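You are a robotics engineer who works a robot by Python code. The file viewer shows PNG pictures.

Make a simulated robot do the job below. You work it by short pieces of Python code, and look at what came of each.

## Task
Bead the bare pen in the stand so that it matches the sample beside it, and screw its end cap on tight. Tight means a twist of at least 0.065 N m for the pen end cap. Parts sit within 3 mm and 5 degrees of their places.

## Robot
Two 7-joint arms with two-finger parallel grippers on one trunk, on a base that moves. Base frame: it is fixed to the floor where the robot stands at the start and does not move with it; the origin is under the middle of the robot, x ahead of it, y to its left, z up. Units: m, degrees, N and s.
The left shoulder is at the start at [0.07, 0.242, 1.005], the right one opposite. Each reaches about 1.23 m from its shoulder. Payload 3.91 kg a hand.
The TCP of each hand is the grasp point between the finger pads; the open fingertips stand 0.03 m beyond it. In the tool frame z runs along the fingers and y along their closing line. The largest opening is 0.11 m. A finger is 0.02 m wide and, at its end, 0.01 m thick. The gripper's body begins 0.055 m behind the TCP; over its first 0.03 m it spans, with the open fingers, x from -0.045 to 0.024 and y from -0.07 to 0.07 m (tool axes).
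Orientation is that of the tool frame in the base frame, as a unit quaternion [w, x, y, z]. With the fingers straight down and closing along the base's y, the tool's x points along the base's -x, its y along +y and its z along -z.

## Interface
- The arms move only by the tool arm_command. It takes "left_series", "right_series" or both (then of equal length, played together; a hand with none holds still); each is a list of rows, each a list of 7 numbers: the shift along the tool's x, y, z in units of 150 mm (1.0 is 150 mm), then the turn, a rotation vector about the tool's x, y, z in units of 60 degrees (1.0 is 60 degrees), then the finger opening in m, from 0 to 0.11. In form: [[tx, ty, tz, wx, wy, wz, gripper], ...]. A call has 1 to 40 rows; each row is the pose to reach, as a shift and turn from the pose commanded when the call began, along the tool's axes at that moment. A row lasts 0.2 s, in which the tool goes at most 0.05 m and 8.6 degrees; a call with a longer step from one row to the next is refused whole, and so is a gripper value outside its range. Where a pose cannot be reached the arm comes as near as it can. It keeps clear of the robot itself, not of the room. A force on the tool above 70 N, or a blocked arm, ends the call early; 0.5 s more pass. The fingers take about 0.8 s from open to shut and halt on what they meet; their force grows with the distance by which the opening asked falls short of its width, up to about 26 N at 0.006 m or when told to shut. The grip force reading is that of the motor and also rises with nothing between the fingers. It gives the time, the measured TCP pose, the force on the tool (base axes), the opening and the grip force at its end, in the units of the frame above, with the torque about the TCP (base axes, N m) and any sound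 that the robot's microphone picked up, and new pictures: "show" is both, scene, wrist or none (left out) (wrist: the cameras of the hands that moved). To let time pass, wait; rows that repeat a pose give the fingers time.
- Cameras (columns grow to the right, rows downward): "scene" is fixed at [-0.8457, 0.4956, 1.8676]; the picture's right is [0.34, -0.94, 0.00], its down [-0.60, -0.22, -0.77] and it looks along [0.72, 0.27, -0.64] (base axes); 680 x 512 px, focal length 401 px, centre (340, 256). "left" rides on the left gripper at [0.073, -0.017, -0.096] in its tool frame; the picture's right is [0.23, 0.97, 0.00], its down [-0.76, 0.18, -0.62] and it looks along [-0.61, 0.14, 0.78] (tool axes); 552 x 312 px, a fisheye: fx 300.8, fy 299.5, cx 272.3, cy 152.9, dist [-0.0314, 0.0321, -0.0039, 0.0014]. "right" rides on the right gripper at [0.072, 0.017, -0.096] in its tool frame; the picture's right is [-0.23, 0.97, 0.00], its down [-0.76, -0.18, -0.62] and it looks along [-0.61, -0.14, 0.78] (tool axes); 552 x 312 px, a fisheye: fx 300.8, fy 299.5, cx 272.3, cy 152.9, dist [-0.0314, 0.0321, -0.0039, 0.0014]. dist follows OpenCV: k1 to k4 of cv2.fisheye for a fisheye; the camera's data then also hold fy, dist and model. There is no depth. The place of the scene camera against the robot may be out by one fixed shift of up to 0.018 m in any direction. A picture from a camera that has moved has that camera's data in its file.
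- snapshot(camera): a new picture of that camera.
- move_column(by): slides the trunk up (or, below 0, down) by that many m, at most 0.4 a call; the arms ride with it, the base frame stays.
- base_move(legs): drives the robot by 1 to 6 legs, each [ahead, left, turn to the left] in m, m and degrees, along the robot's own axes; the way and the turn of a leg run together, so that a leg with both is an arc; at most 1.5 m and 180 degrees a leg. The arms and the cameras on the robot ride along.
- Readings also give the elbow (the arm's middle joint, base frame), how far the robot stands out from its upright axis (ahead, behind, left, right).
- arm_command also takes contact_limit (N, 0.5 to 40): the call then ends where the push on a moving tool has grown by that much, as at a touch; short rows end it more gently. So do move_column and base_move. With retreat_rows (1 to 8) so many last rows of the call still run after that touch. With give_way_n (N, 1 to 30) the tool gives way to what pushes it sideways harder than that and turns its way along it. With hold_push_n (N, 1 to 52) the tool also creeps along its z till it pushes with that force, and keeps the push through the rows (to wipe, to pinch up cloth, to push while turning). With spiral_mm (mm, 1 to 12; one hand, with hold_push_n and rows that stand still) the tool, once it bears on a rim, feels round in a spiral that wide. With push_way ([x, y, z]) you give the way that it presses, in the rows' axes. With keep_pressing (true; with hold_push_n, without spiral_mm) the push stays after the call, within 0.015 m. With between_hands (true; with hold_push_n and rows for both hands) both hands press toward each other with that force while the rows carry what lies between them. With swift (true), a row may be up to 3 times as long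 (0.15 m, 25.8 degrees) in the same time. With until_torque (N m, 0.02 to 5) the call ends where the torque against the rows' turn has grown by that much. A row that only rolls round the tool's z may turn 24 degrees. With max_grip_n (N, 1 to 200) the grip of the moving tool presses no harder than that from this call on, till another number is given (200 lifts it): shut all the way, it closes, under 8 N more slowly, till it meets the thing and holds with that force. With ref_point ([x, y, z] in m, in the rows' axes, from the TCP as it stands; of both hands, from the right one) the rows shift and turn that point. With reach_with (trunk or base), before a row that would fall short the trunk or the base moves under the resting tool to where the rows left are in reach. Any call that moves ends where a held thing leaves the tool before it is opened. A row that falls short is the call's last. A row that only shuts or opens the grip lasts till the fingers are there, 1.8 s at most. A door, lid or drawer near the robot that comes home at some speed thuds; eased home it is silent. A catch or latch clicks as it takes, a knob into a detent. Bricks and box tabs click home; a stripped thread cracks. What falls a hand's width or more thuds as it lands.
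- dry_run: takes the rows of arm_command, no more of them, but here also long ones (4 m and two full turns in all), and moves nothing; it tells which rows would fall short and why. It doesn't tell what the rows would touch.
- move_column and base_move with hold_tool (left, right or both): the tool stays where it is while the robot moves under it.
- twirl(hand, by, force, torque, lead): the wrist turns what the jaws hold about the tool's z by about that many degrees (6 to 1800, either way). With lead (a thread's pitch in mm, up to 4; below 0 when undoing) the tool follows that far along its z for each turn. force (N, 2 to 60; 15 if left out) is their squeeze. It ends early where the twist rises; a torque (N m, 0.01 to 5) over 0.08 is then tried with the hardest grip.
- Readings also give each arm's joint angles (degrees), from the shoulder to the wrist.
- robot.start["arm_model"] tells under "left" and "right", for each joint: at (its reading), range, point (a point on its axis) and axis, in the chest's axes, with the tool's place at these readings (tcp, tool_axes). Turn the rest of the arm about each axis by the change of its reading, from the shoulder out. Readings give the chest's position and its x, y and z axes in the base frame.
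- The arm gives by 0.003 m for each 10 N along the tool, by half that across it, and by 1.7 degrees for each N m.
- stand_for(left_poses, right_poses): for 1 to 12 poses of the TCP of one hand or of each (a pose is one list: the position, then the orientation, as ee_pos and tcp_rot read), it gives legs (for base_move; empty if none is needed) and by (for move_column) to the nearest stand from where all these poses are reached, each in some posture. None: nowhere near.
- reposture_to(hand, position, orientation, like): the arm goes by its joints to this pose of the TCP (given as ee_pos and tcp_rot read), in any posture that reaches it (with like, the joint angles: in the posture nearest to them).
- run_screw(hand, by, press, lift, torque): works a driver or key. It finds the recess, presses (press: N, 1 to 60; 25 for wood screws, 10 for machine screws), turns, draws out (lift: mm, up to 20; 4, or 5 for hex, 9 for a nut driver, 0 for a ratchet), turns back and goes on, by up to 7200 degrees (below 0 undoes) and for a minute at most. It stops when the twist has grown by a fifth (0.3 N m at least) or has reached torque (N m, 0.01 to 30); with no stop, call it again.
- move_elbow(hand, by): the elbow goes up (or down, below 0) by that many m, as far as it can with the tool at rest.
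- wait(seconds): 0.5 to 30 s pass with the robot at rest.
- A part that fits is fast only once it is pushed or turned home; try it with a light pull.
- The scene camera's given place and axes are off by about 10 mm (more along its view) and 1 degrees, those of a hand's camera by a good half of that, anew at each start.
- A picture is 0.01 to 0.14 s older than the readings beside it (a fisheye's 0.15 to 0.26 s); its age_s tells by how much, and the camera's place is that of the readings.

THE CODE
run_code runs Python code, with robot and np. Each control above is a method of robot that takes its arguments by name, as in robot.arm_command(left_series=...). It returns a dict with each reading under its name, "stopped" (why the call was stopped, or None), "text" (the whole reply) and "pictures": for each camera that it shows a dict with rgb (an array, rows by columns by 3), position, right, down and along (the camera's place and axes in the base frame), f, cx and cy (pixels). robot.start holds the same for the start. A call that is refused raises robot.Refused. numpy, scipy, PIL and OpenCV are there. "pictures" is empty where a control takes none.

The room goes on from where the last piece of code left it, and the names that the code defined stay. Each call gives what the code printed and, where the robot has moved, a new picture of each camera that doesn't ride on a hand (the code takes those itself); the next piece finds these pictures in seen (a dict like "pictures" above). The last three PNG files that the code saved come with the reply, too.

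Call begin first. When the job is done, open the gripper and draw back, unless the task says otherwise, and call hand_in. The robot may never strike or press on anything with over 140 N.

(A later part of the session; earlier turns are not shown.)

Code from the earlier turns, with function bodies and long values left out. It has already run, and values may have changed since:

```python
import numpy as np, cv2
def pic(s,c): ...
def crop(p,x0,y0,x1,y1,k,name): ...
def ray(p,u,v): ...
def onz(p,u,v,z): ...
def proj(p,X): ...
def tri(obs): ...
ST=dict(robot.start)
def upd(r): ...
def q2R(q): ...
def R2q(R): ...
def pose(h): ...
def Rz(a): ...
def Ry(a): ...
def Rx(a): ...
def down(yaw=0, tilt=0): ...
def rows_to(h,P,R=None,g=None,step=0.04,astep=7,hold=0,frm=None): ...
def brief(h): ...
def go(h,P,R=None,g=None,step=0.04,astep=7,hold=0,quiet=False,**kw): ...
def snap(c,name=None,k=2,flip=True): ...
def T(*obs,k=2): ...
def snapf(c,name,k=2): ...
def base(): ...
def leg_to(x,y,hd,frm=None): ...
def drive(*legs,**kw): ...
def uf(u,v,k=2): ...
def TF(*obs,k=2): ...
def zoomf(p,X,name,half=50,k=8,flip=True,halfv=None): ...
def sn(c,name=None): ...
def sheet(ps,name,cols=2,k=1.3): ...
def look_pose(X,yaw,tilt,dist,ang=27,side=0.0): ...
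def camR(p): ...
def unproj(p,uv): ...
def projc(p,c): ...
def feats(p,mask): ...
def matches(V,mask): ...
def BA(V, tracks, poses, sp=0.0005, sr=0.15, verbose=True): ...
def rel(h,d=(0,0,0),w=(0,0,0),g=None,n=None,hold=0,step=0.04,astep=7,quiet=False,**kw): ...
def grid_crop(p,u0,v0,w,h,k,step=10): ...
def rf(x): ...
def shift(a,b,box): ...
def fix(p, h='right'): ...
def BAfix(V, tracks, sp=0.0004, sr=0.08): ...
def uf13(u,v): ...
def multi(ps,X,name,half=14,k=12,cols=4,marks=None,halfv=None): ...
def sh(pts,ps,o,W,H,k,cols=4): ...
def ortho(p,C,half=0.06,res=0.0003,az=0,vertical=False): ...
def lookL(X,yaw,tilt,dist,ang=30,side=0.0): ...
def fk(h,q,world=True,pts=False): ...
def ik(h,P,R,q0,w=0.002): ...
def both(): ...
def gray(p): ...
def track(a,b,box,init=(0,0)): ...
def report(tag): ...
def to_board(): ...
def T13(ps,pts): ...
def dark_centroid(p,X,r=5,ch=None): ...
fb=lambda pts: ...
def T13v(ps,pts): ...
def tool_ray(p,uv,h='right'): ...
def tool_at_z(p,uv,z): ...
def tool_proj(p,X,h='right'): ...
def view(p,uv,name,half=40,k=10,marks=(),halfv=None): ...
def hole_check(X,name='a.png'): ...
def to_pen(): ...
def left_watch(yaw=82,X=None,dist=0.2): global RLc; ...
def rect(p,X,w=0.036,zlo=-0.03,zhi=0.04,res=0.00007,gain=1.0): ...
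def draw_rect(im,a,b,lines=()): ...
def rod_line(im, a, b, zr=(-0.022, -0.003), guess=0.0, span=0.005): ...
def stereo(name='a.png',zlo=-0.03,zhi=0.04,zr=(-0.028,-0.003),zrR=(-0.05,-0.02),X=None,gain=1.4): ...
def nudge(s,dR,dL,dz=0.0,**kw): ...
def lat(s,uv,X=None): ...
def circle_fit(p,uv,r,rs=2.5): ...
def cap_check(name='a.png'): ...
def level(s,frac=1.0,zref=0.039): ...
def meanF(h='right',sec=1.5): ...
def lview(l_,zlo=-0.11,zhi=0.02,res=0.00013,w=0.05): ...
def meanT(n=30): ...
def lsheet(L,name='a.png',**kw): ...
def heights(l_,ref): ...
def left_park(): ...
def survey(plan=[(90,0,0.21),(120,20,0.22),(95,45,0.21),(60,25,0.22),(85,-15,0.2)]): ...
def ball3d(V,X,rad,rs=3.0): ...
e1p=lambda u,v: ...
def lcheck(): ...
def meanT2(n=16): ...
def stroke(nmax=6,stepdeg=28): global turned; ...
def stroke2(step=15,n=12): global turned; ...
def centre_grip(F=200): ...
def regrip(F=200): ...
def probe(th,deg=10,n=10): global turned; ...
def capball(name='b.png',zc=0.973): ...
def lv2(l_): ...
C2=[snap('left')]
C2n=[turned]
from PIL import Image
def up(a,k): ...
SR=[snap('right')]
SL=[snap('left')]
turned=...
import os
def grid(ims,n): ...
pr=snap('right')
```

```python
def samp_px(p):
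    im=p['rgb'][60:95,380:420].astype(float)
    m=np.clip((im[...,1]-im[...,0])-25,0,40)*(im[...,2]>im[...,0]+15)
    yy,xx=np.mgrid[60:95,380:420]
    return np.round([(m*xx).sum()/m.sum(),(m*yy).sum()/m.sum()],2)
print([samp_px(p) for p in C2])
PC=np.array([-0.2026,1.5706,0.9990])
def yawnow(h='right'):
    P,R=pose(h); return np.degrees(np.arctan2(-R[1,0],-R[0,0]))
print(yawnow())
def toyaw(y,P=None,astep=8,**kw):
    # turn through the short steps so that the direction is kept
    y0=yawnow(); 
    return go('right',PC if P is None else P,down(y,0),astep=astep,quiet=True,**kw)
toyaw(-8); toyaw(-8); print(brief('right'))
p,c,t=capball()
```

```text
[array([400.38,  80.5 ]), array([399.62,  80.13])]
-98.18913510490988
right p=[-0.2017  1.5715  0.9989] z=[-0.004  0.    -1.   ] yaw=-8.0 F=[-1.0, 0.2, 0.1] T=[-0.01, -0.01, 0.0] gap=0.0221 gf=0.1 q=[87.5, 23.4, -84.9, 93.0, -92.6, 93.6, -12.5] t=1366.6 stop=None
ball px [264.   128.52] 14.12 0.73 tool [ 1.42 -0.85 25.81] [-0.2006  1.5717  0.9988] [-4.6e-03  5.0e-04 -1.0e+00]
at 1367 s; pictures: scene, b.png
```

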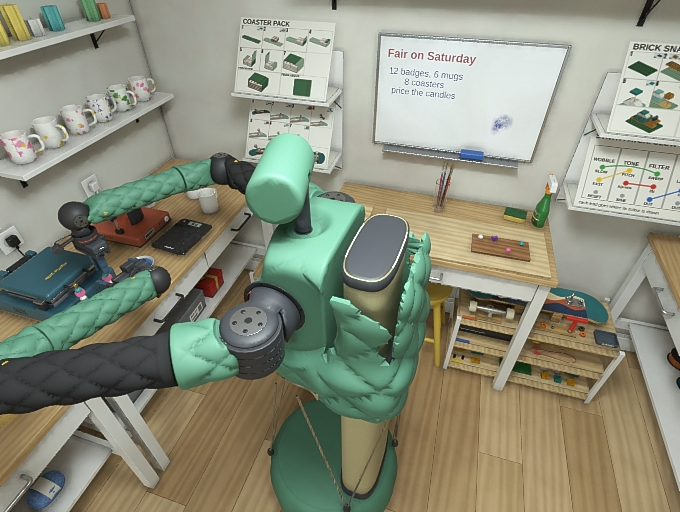

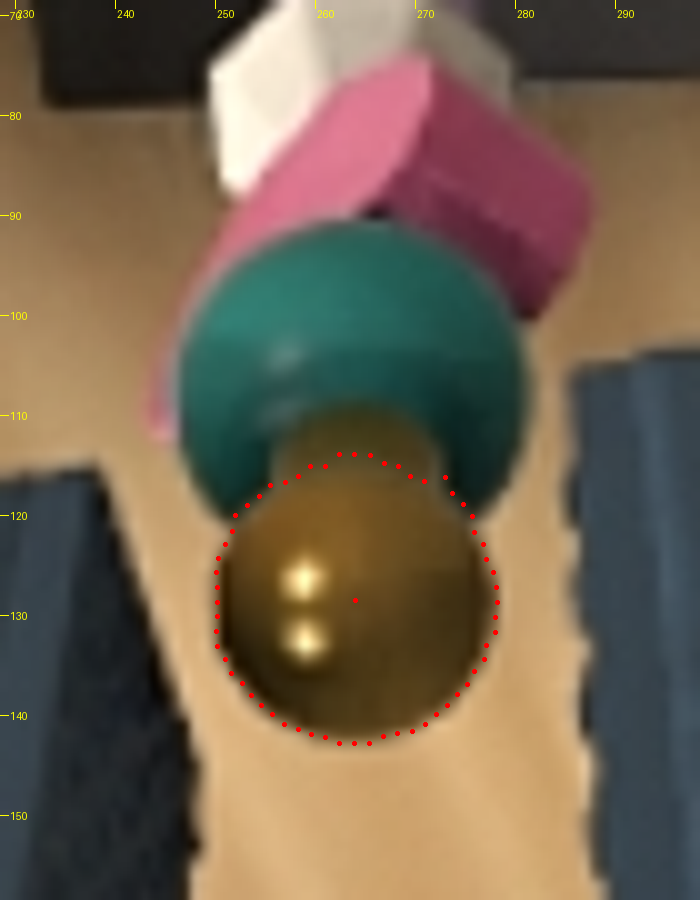

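```python
rel('right',(0.0010,-0.0005,0),quiet=True)
p,c,t=capball()
rel('right',g=0.0,hold=4,max_grip_n=6,quiet=True)
rel('right',g=0.0,hold=3,max_grip_n=16)
s0=samp_px(snap('left')); print(s0, meanT(10))
def piece(deg=30,th=0.045,n=10,dz=0.0):
    global turned
    y0=ST['right_joint angles'][6]
    r=rel('right',(0,0,dz),w=(0,0,deg),astep=3,until_torque=th,quiet=True)
    turned+=ST['right_joint angles'][6]-y0
    m=meanT(n); s=samp_px(snap('left'))
    print(round(turned),'q7',ST['right_joint angles'][6],'T',m[0],'F',m[2],'P',np.round(pose('right')[0],4),'samp',s,r['stopped'])
    return r['stopped'] is not None or m[0][2]>0.045 or np.linalg.norm(s-s0)>2.5
for i in range(5):
    if piece(32): break
```

```text
ball px [265.19 131.5 ] 14.07 0.66 tool [ 0.3  -0.51 24.74] [-0.2019  1.5719  0.9977] [-4.9e-03  5.0e-04 -1.0e+00]
right p=[-0.2033  1.572   0.9986] z=[-0.    -0.002 -1.   ] yaw=-8.0 F=[0.3, -0.5, 1.8] T=[-0.01, 0.0, -0.02] gap=0.0126 gf=14.3 q=[87.6, 23.1, -85.0, 92.7, -92.4, 94.0, -12.5] t=1370.9 stop=None
[399.7   80.19] (array([ 0.01 , -0.011, -0.006]), array([0.004, 0.005, 0.007]), array([ 0.05, -0.11,  1.8 ]))
1975 q7 -9.8 T [ 0.002  0.003 -0.004] F [-0.06 -0.07  0.05] P [-0.2035  1.5709  1.0003] samp [399.37  80.  ] stopped in row 3 (right hand): the torque grew by the amount asked; the commanded pose is now the measured one
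at 1382 s; pictures: scene, b.png
```

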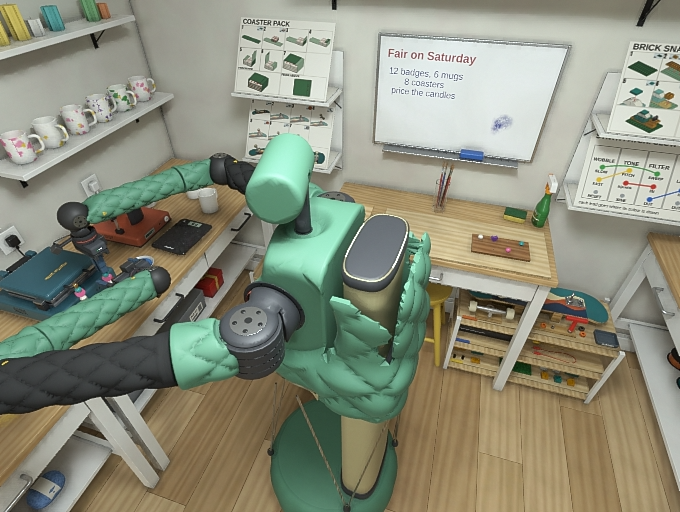

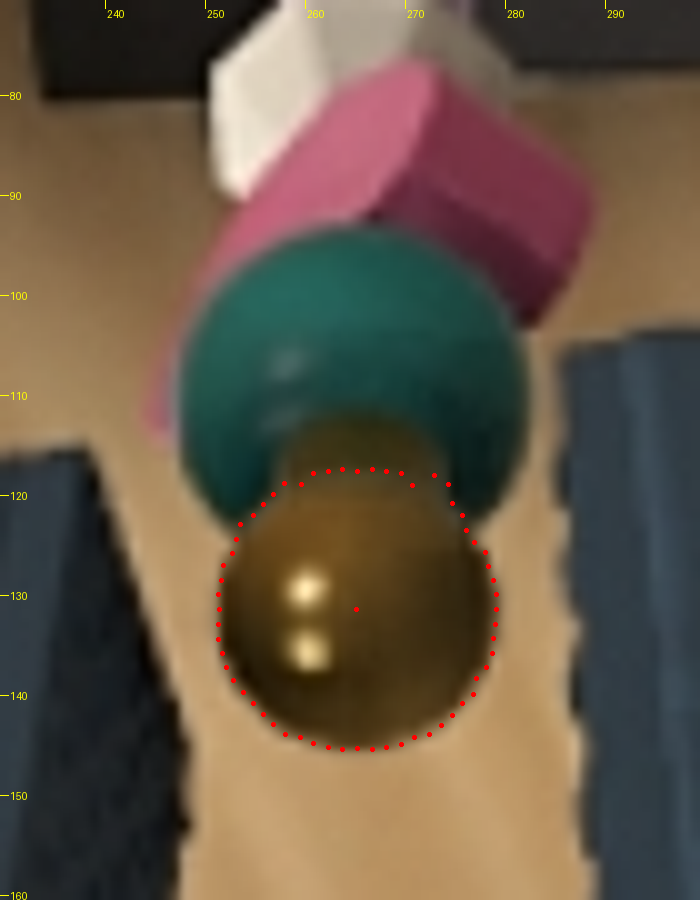

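```python
ref=snap('left')
for th in [0.035,0.045,0.055]:
    probe(th,12,12); print('   ',meanT(8), samp_px(snap('left')), np.round(pose('right')[0],4))
pr=snap('right'); Image.fromarray(up(pr['rgb'],2)).save('r.png')
```

```text
stop 0.035: went 2.8 of 12 STOP stopped in row 4 ( [0.03, 0.03, 0.03] [-1.2, 1.1, 1.3] grip 14.4
    (array([-0.006, -0.004,  0.025]), array([0.007, 0.004, 0.006]), array([-0.24,  0.32,  0.04])) [399.26  80.  ] [-0.2039  1.5712  0.9992]
stop 0.045: went 5.2 of 12 STOP stopped in row 7 ( [-0.01, 0.01, -0.02] [-0.5, -0.4, 1.8] grip 14.6
    (array([-0.051,  0.019,  0.03 ]), array([0.006, 0.008, 0.008]), array([-0.77, -0.69,  1.89])) [398.75  79.67] [-0.2032  1.5727  0.9999]
stop 0.055: went 11.9 of 12 - [0.02, -0.01, 0.02] [-0.1, -0.6, 1.5] grip 14.4
    (array([-0.01 , -0.001,  0.021]), array([0.007, 0.009, 0.009]), array([ 0.04, -0.43,  1.44])) [398.41  79.53] [-0.2033  1.5724  0.9999]
at 1402 s; pictures: scene, r.png
```

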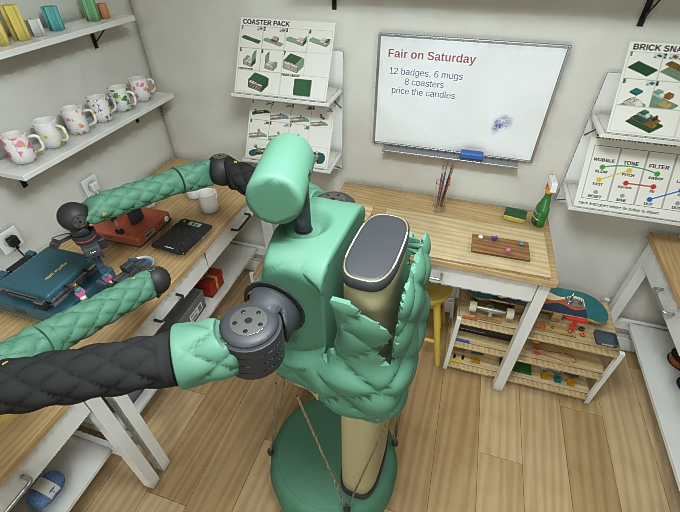

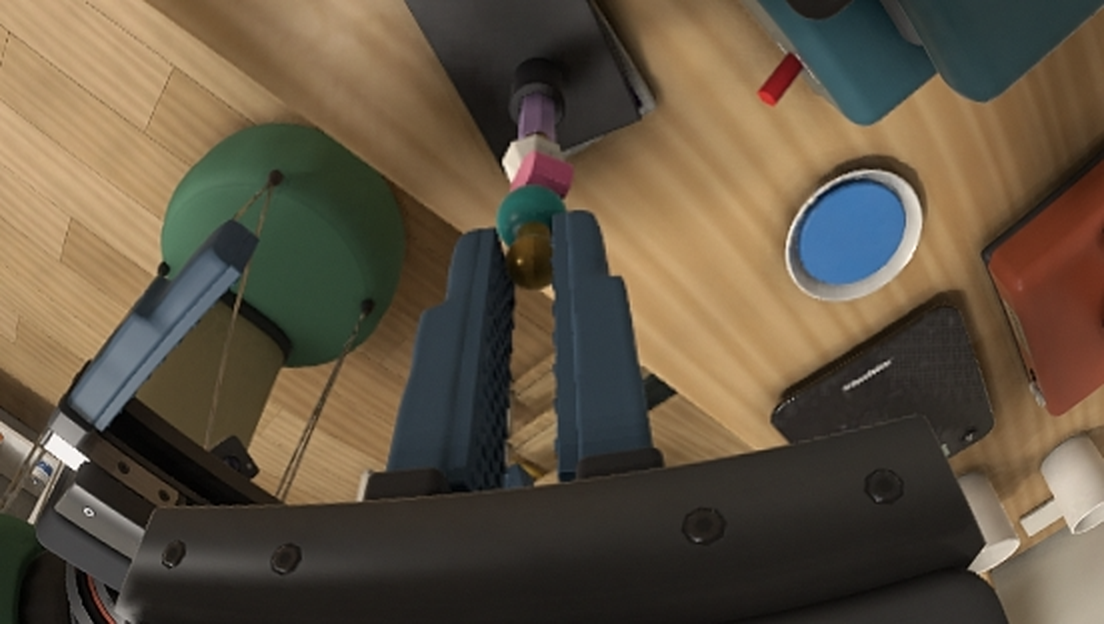

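```python
rel('right',g=0.022,hold=2,quiet=True)
print(brief('right'))
PB=np.array([-0.2022,1.5720,0.883])
RLg=down(68,70); zg=RLg[:,2]; Pg=PB-0.02*zg
P0,R0=pose('left')
# back away first, then down to the approach point
go('left',P0-0.02*R0[:,2],R0,g=0.04,hold=2)
go('left',Pg-0.07*zg,RLg,g=0.04,step=0.02,astep=4)
go('left',Pg-0.035*zg,RLg,g=0.04,step=0.01)
upd(robot.wait(seconds=0.5))
pl=snap('left'); pr=snap('right')
Image.fromarray(up(pl['rgb'],2)).save('l.png'); Image.fromarray(up(pr['rgb'],2)).save('r.png')
```

```text
right p=[-0.2032  1.5723  1.    ] z=[ 0.008 -0.008 -1.   ] yaw=-30.7 F=[0.3, -0.1, -0.2] T=[-0.05, 0.0, 0.01] gap=0.0213 gf=0.1 q=[87.4, 23.0, -84.7, 92.6, -92.5, 94.7, 10.1] t=1402.7 stop=None
left p=[-0.2085  1.4722  0.994 ] z=[ 0.134  0.956 -0.26 ] yaw=82.0 F=[0.3, 0.0, 0.0] T=[0.0, -0.03, 0.02] gap=0.0399 gf=0.0 q=[91.3, 37.9, -108.9, 131.9, 1.9, -83.9, 102.9] t=1403.6 stop=None
left p=[-0.2352  1.4952  0.9157] z=[ 0.351  0.872 -0.342] yaw=68.0 F=[0.5, -0.6, -1.0] T=[0.07, 0.01, -0.01] gap=0.0399 gf=0.1 q=[90.4, 43.8, -115.5, 127.2, -4.2, -60.1, 102.0] t=1405.0 stop=None
left p=[-0.2196  1.5236  0.9012] z=[ 0.353  0.871 -0.343] yaw=67.9 F=[-0.5, 0.6, 0.1] T=[0.0, 0.01, 0.02] gap=0.0399 gf=0.1 q=[88.8, 41.4, -114.3, 122.8, -4.1, -58.4, 101.9] t=1406.2 stop=None
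at 1407 s; pictures: scene, l.png, r.png
```

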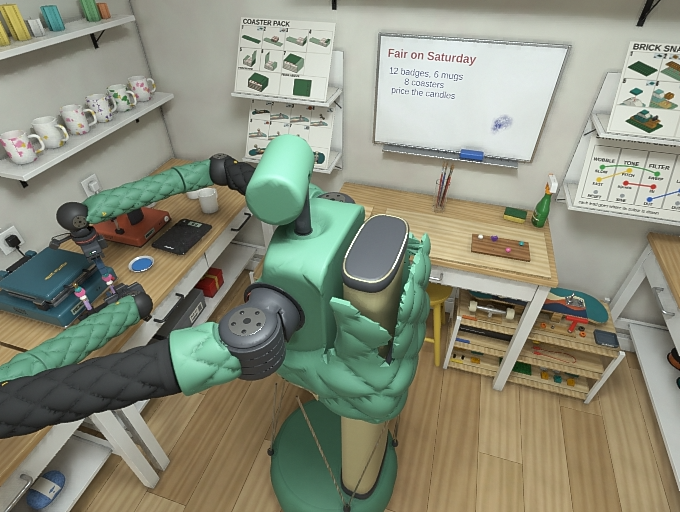

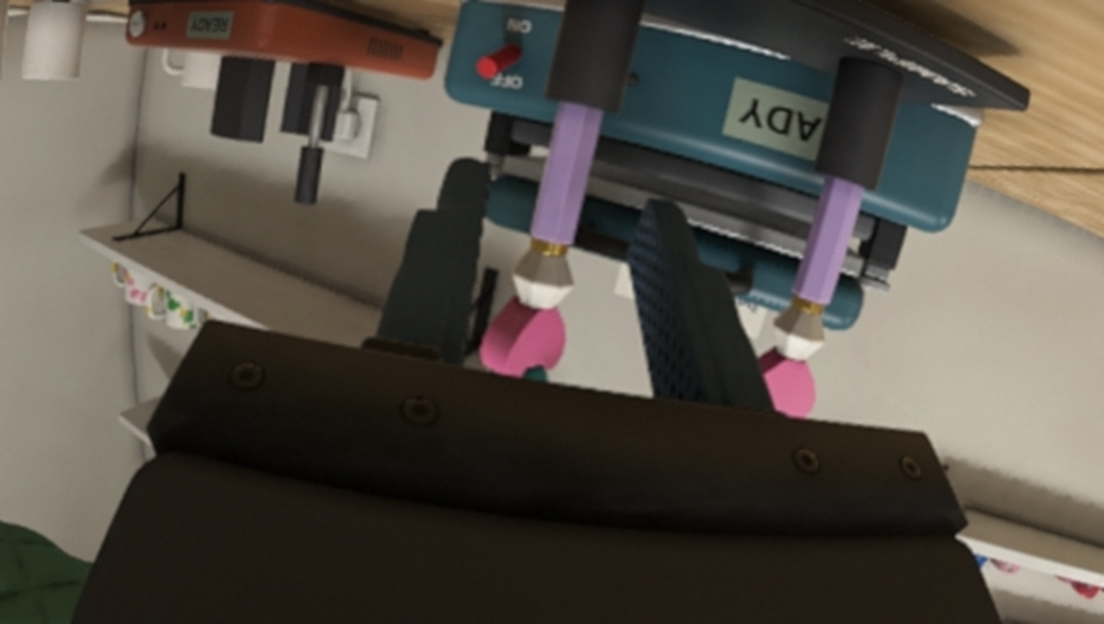

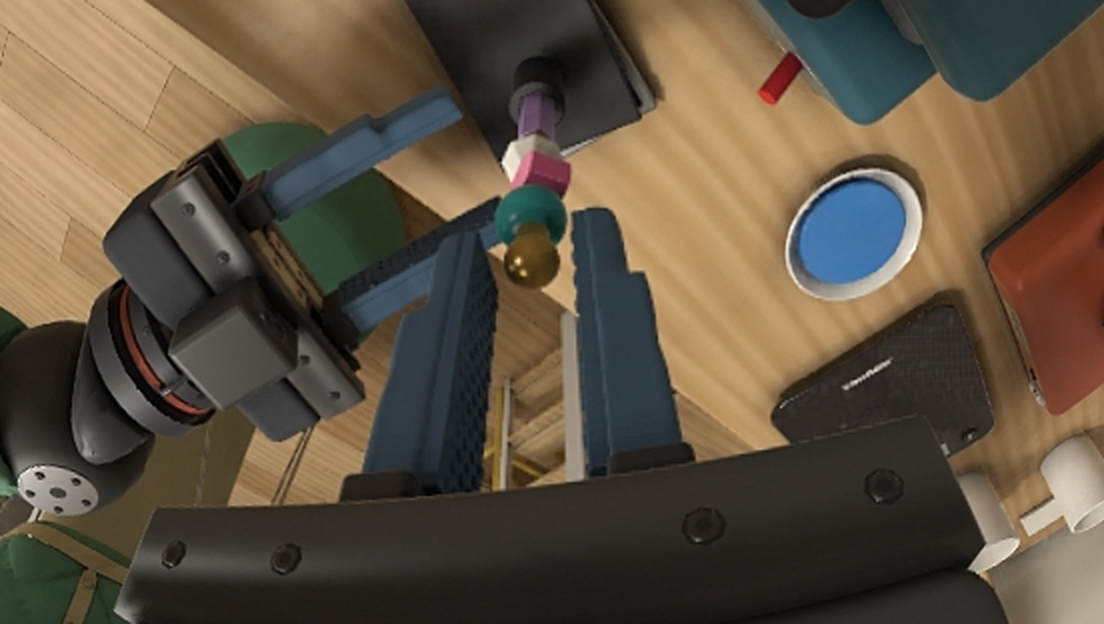

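```python
go('left',Pg,RLg,g=0.04,step=0.01,contact_limit=4)
rel('left',g=0.02,hold=3)
upd(robot.wait(seconds=0.5))
pl=snap('left'); pr=snap('right')
Image.fromarray(up(pl['rgb'][20:200,200:380],6)).save('l.png'); Image.fromarray(up(pr['rgb'][10:170,190:350],6)).save('r.png')
```

```text
left p=[-0.2108  1.554   0.8914] z=[ 0.353  0.872 -0.34 ] yaw=68.0 F=[-0.3, -0.4, -0.7] T=[0.03, -0.01, 0.03] gap=0.0399 gf=0.1 q=[88.4, 39.2, -114.1, 118.4, -4.2, -56.1, 103.1] t=1408.5 stop=None
left p=[-0.211   1.5537  0.8906] z=[ 0.354  0.871 -0.341] yaw=68.0 F=[0.6, 0.4, -1.1] T=[-0.01, 0.0, 0.02] gap=0.0202 gf=0.1 q=[88.4, 39.3, -114.0, 118.5, -4.0, -56.0, 103.0] t=1409.8 stop=None
at 1410 s; pictures: scene, l.png, r.png
```

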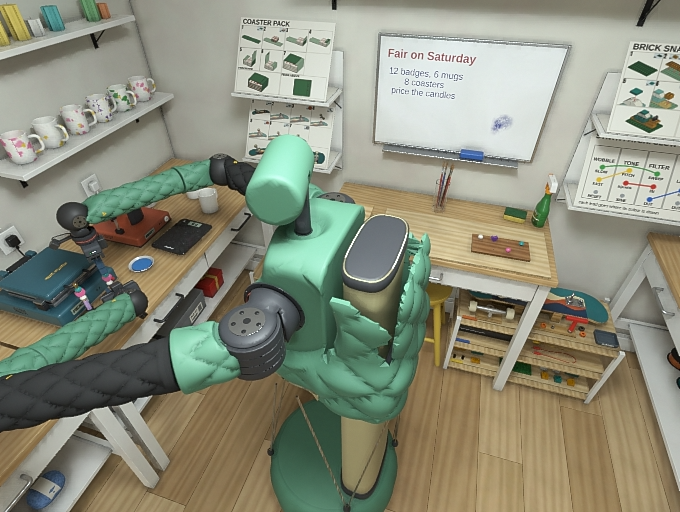

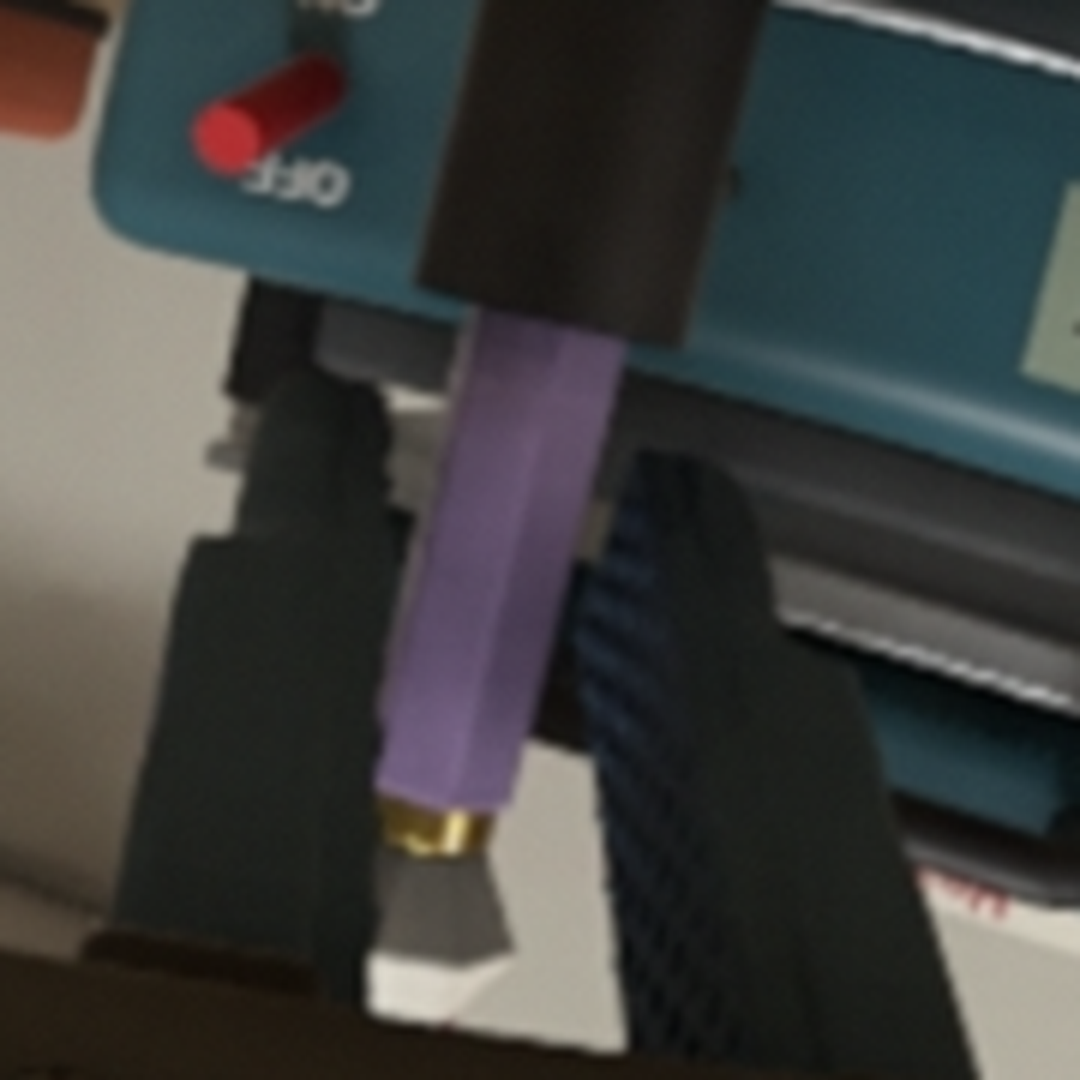

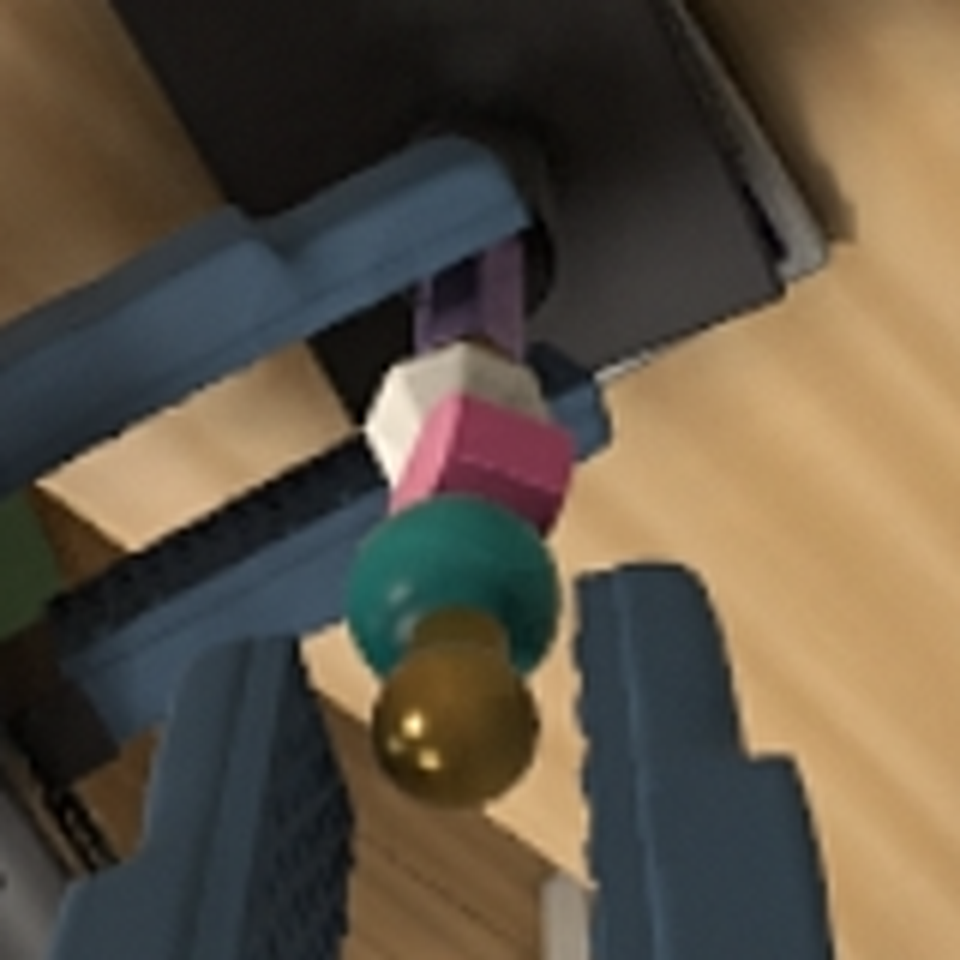

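```python
P,R=pose('left')
pts=[]
for zt in [0.0,0.01,0.02,0.03]:
    for y in [-0.0101,0.0101]:
        pts.append(proj(pl,P+R@np.array([0.009 if zt<0.02 else 0.007,y,zt])))
c=P+0.02*R[:,2]
for dz in [-0.02,-0.01,0,0.01,0.018]:
    for y in [-0.0058,0,0.0058]:
        pts.append(proj(pl,c+np.array([0,0,dz])+y*R[:,1]))
view(pl,np.array([285,110]),'l.png',half=60,halfv=70,k=8,marks=pts)
```

```text
at 1410 s; pictures: l.png
```

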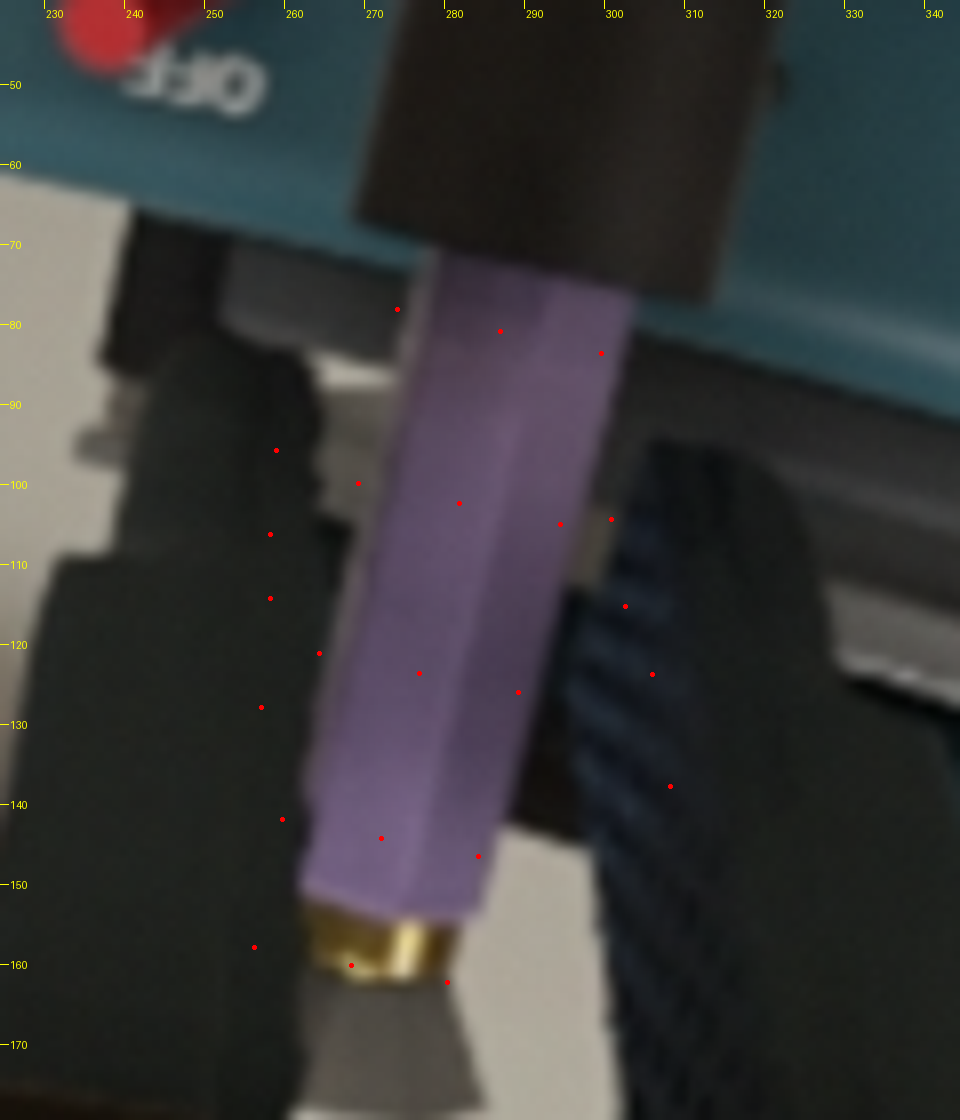

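```python
def meanFL(sec=2.0):
    r=upd(robot.wait(seconds=sec)); return np.array(r['left_mean force'])
f0=meanFL(); print('base',f0)
rel('left',(0,-0.0019,0))
rel('left',g=0.0,hold=5,max_grip_n=6)
f=meanFL(); P,R=pose('left'); print('F tool',np.round(R.T@(f-f0),2))
pl=snap('left'); pr=snap('right')
Image.fromarray(up(pl['rgb'][20:200,200:380],5)).save('l.png'); Image.fromarray(up(pr['rgb'][10:170,190:350],5)).save('r.png')
```

```text
base [ 0.01  0.08 -0.04]
left p=[-0.2091  1.5525  0.8894] z=[ 0.354  0.871 -0.341] yaw=68.0 F=[-1.3, 0.6, -0.6] T=[-0.02, 0.0, -0.01] gap=0.0202 gf=0.0 q=[88.3, 39.2, -114.0, 118.5, -4.1, -56.1, 103.0] t=1412.7 stop=None
left p=[-0.2093  1.5526  0.8893] z=[ 0.352  0.871 -0.342] yaw=68.1 F=[-0.5, -0.5, 0.4] T=[0.0, 0.04, 0.02] gap=0.0117 gf=8.4 q=[88.2, 39.2, -113.9, 118.5, -4.2, -56.3, 102.9] t=1414.9 stop=None
F tool [ 0.04  1.23 -0.78]
at 1417 s; pictures: scene, l.png, r.png
```

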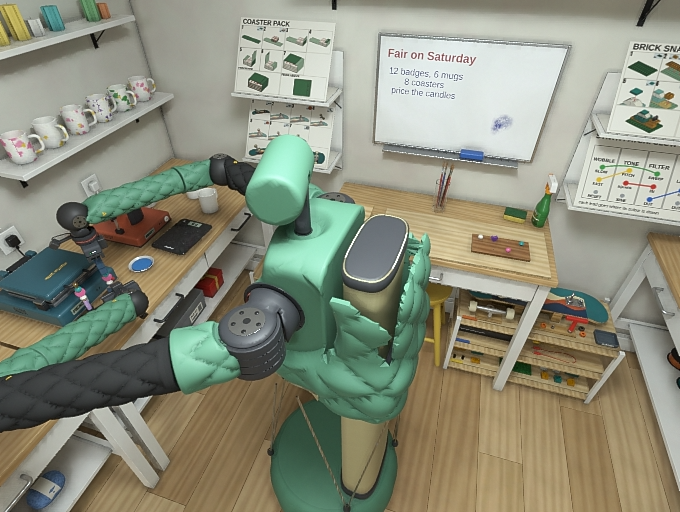

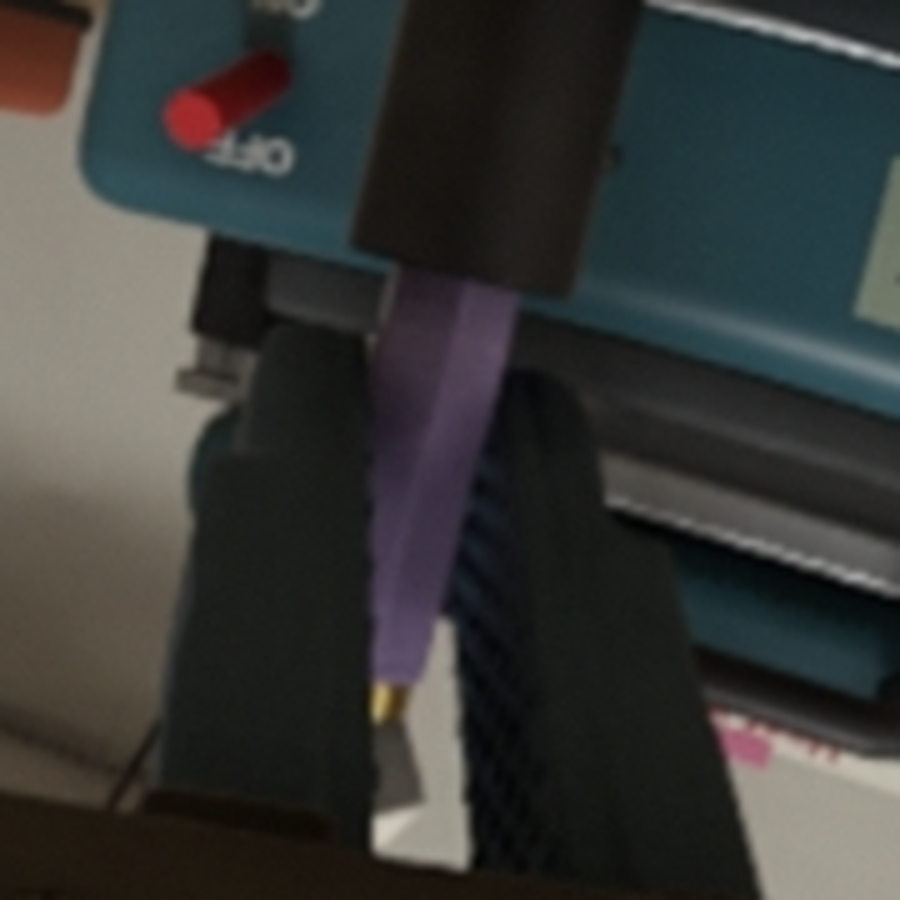

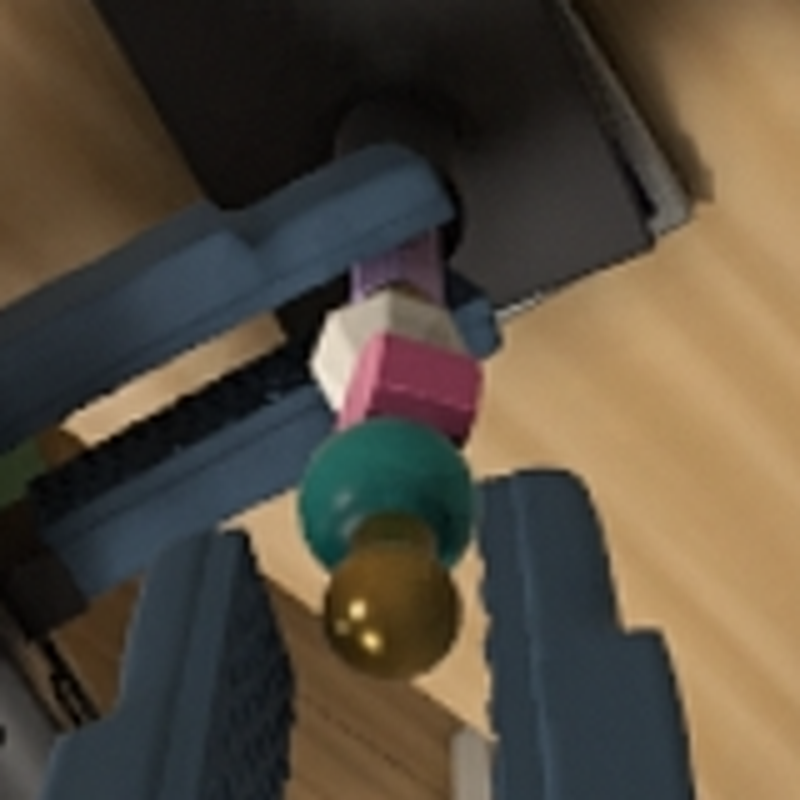

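```python
rel('left',(0,0.0004,0),g=0.0,hold=4,max_grip_n=200)
f=meanFL(); P,R=pose('left'); print('F tool',np.round(R.T@(f-f0),2))
rel('right',(0,0,0),w=(0,0,-(ST['right_joint angles'][6]+13)),astep=8)
p,c,t=capball()
pl=snap('left'); Image.fromarray(up(pl['rgb'],2)).save('l.png')
```

```text
left p=[-0.2091  1.5528  0.8898] z=[ 0.352  0.871 -0.343] yaw=68.1 F=[-1.1, -0.3, -0.2] T=[0.01, 0.03, -0.02] gap=0.011 gf=25.5 q=[88.2, 39.2, -113.8, 118.5, -3.9, -56.3, 102.8] t=1418.0 stop=None
F tool [ 0.3   0.9  -0.94]
right p=[-0.2021  1.5708  0.9999] z=[ 0.004 -0.002 -1.   ] yaw=-7.6 F=[0.3, -0.2, -0.9] T=[0.01, 0.02, 0.02] gap=0.0213 gf=0.0 q=[87.7, 23.2, -84.8, 92.8, -92.3, 94.4, -13.0] t=1421.2 stop=None
ball px [267.81 131.65] 13.66 0.24 tool [-1.04  0.46 26.21] [-0.2011  1.5713  0.9992] [ 0.0041 -0.0034 -1.    ]
at 1422 s; pictures: scene, b.png, l.png
```

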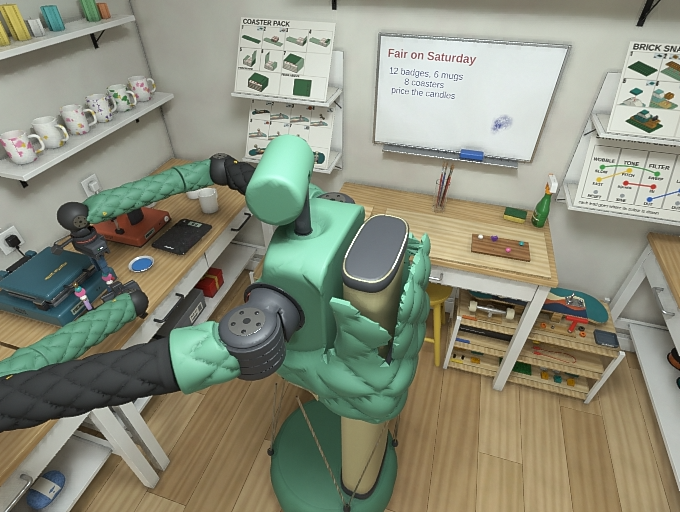

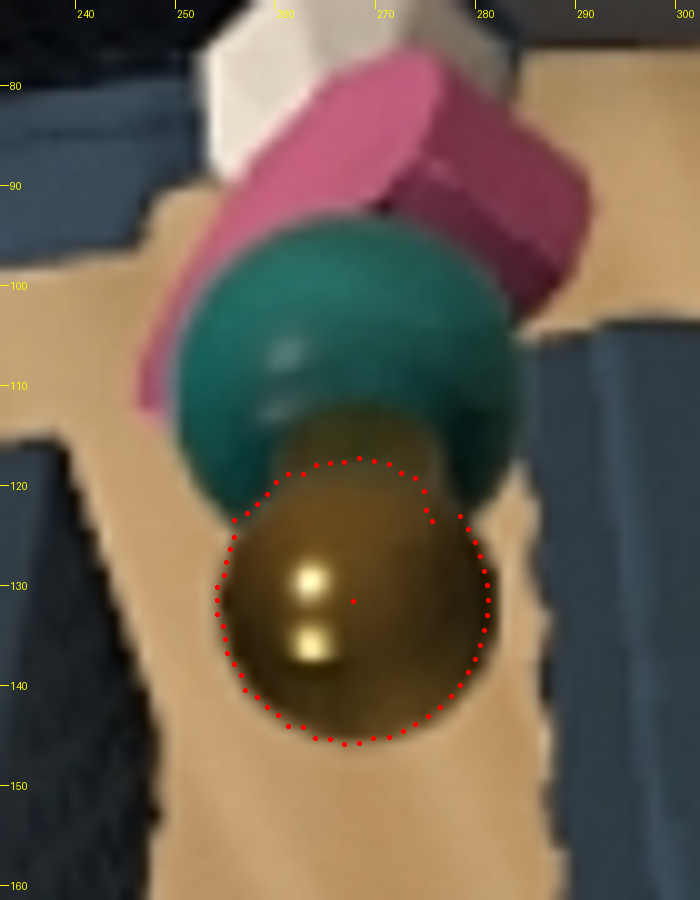

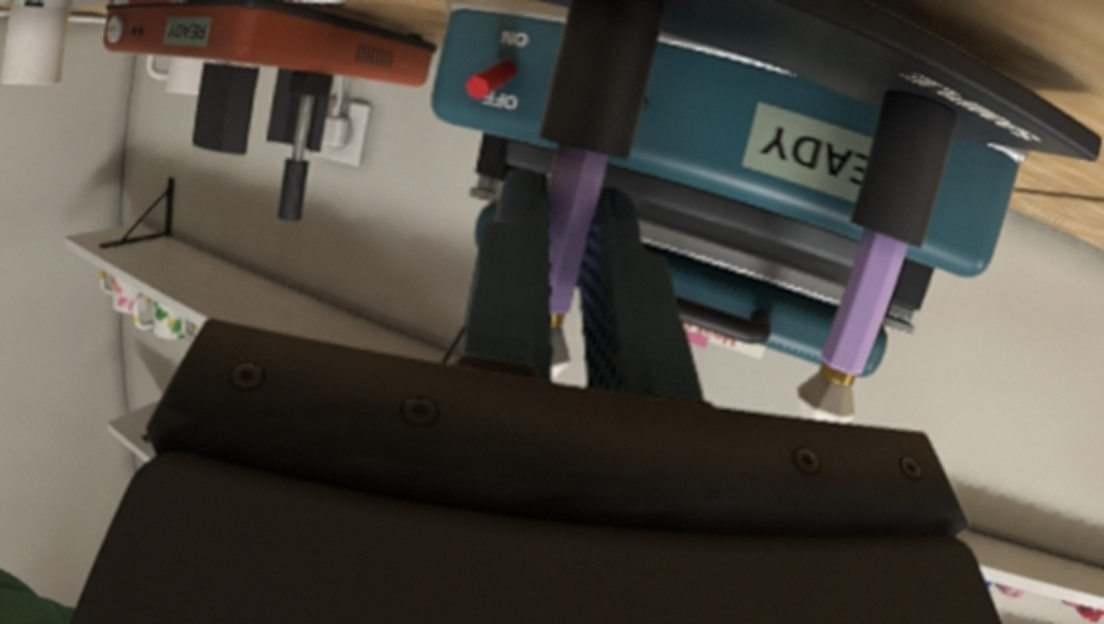

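```python
rel('right',(-0.0008,0.0005,0),quiet=True)
p,c,t=capball()
rel('right',g=0.0,hold=4,max_grip_n=6,quiet=True)
print(meanT2(8))
rel('right',g=0.0,hold=3,max_grip_n=20)
print(meanT2(12))
```

```text
ball px [267.23 131.09] 13.97 0.71 tool [-1.38  0.08 27.3 ] [-0.201   1.5721  1.0003] [ 0.0036 -0.0035 -1.    ]
(array([ 0.034,  0.034, -0.005]), array([-0.99,  0.82,  0.05]), array([0.053, 0.121, 0.005]), array([ 0.77, -0.81,  0.27]))
right p=[-0.202   1.5705  1.0003] z=[ 0.008 -0.007 -1.   ] yaw=-7.7 F=[-0.6, 1.4, -0.1] T=[0.02, 0.03, 0.01] gap=0.0122 gf=17.0 q=[87.7, 23.1, -84.8, 92.8, -92.3, 94.6, -12.9] t=1430.1 stop=None
(array([ 0.038,  0.036, -0.011]), array([-1.35,  1.08,  0.06]), array([0.083, 0.109, 0.017]), array([ 1.47, -1.01,  1.41]))
at 1436 s; pictures: scene, b.png
```

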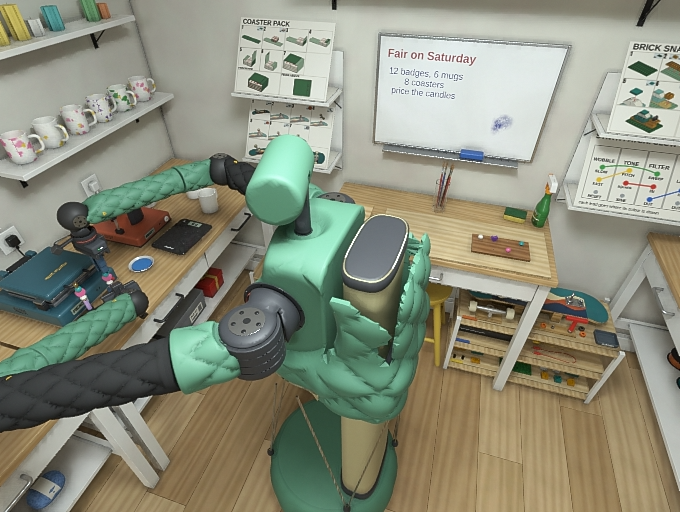

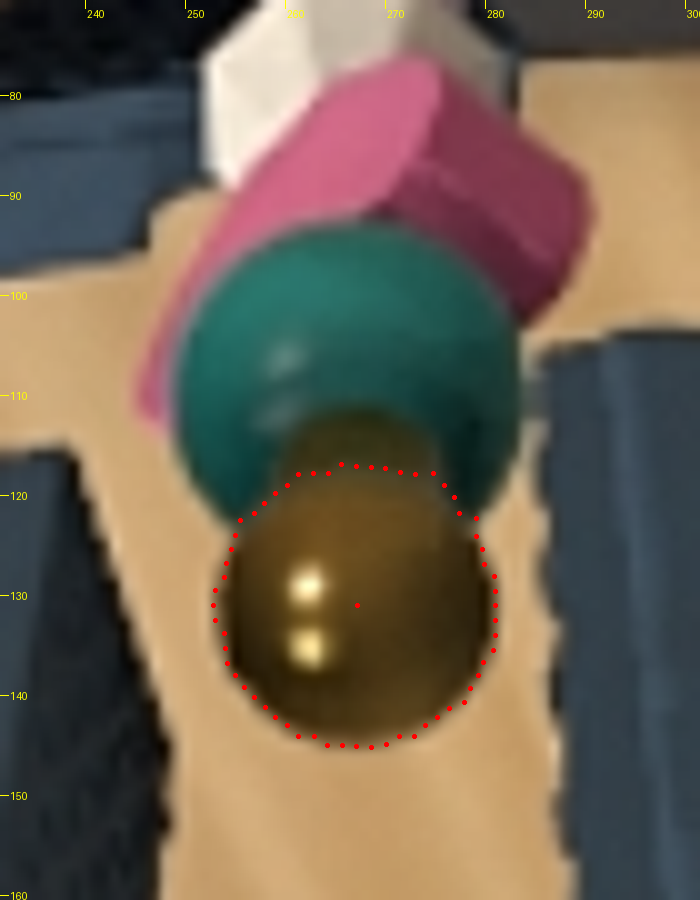

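```python
A=[snap('right')]
s=probe(0.07,20,20); m=meanT2(12); print('   ',m); A.append(snap('right'))
Image.fromarray(grid([up(p['rgb'][50:155,230:305],7) for p in A],2)).save('a.png')
```

```text
stop 0.07: went 17.0 of 20 STOP stopped in row 19  [-0.05, 0.01, -0.03] [-1.3, 0.0, -0.3] grip 17.1
    (array([-0.012,  0.026, -0.007]), array([-0.77, -0.42,  0.02]), array([-0.035,  0.057,  0.001]), array([0.61, 0.41, 0.96]))
at 1449 s; pictures: scene, a.png
```

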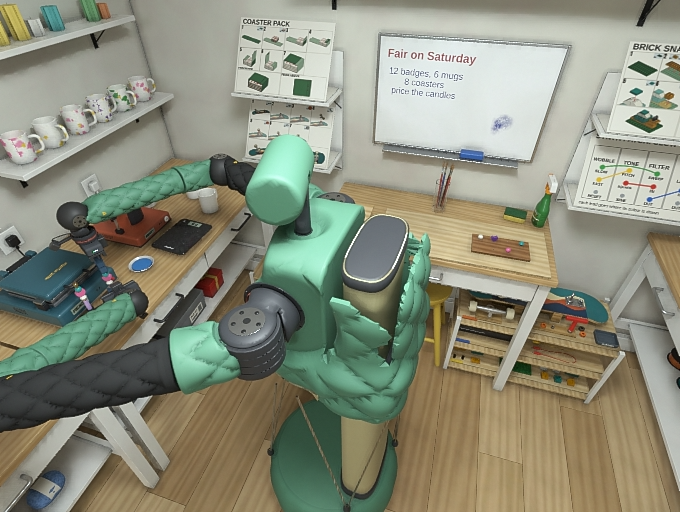

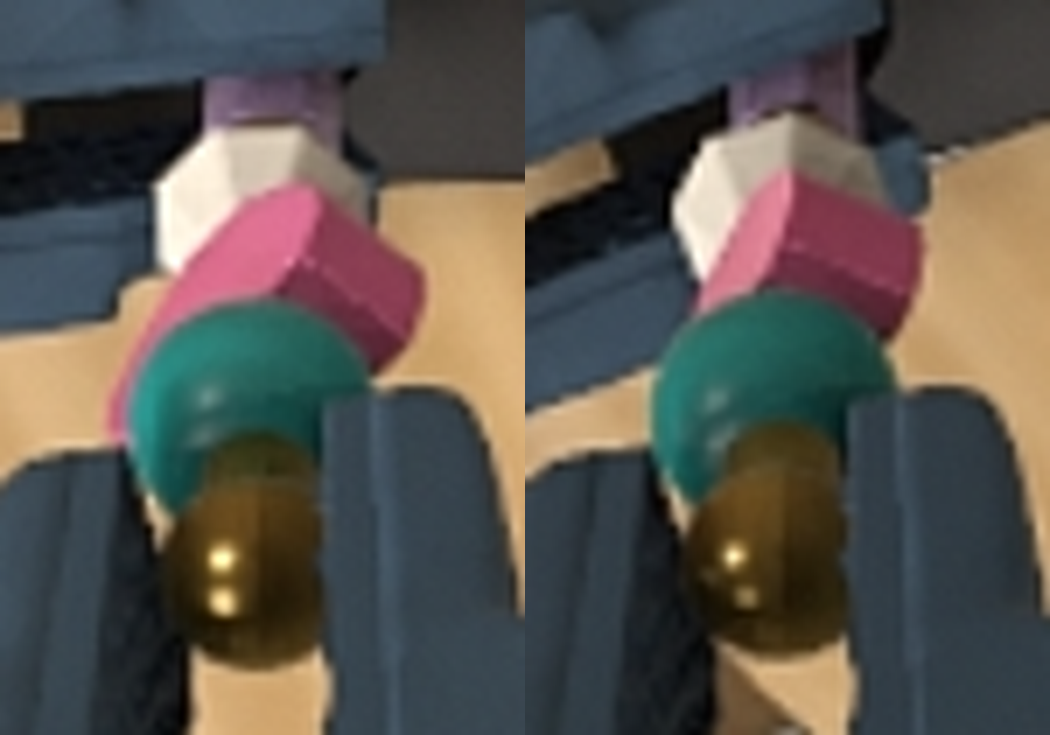

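```python
rel('right',g=0.0,hold=3,max_grip_n=200)
print(meanT2(12))
for th in [0.05,0.06,0.07,0.08]:
    s=probe(th,15,15); m=meanT2(12); print('   ',m); A.append(snap('right'))
    if not s: break
Image.fromarray(grid([up(p['rgb'][50:155,230:305],5) for p in A],3)).save('a.png')
```

```text
right p=[-0.2016  1.5722  0.9984] z=[ 0.006 -0.011 -1.   ] yaw=-24.8 F=[-0.2, -0.2, -0.5] T=[-0.04, 0.03, -0.03] gap=0.0122 gf=16.9 q=[87.5, 23.1, -84.5, 92.6, -92.2, 94.9, 4.1] t=1450.1 stop=None
(array([-0.018,  0.026,  0.011]), array([-0.76, -0.3 , -0.06]), array([-0.027,  0.068, -0.005]), array([0.75, 0.34, 0.98]))
stop 0.05: went 0.9 of 15 STOP stopped in row 3 ( [0.02, 0.05, -0.04] [-1.1, 1.0, 0.6] grip 17.2
    (array([ 0.004,  0.038, -0.004]), array([-1.01,  0.93,  0.93]), array([ 0.07,  0.09, -0.01]), array([ 1.01, -0.93,  0.1 ]))
stop 0.06: went 0.2 of 15 STOP stopped in row 2 ( [-0.02, 0.02, 0.02] [-0.4, -0.4, 0.7] grip 17.0
    (array([-0.01 ,  0.019,  0.002]), array([-0.68, -0.2 ,  0.07]), array([-0.021,  0.049,  0.002]), array([0.58, 0.09, 0.16]))
stop 0.07: went 15.4 of 15 - [0.04, 0.01, 0.05] [-0.1, 0.6, 1.1] grip 17.7
    (array([ 0.021, -0.013,  0.016]), array([-0.02,  0.61,  1.77]), array([ 0.022,  0.022, -0.024]), array([ 0.1 , -0.64,  0.06]))
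at 1482 s; pictures: scene, a.png
```

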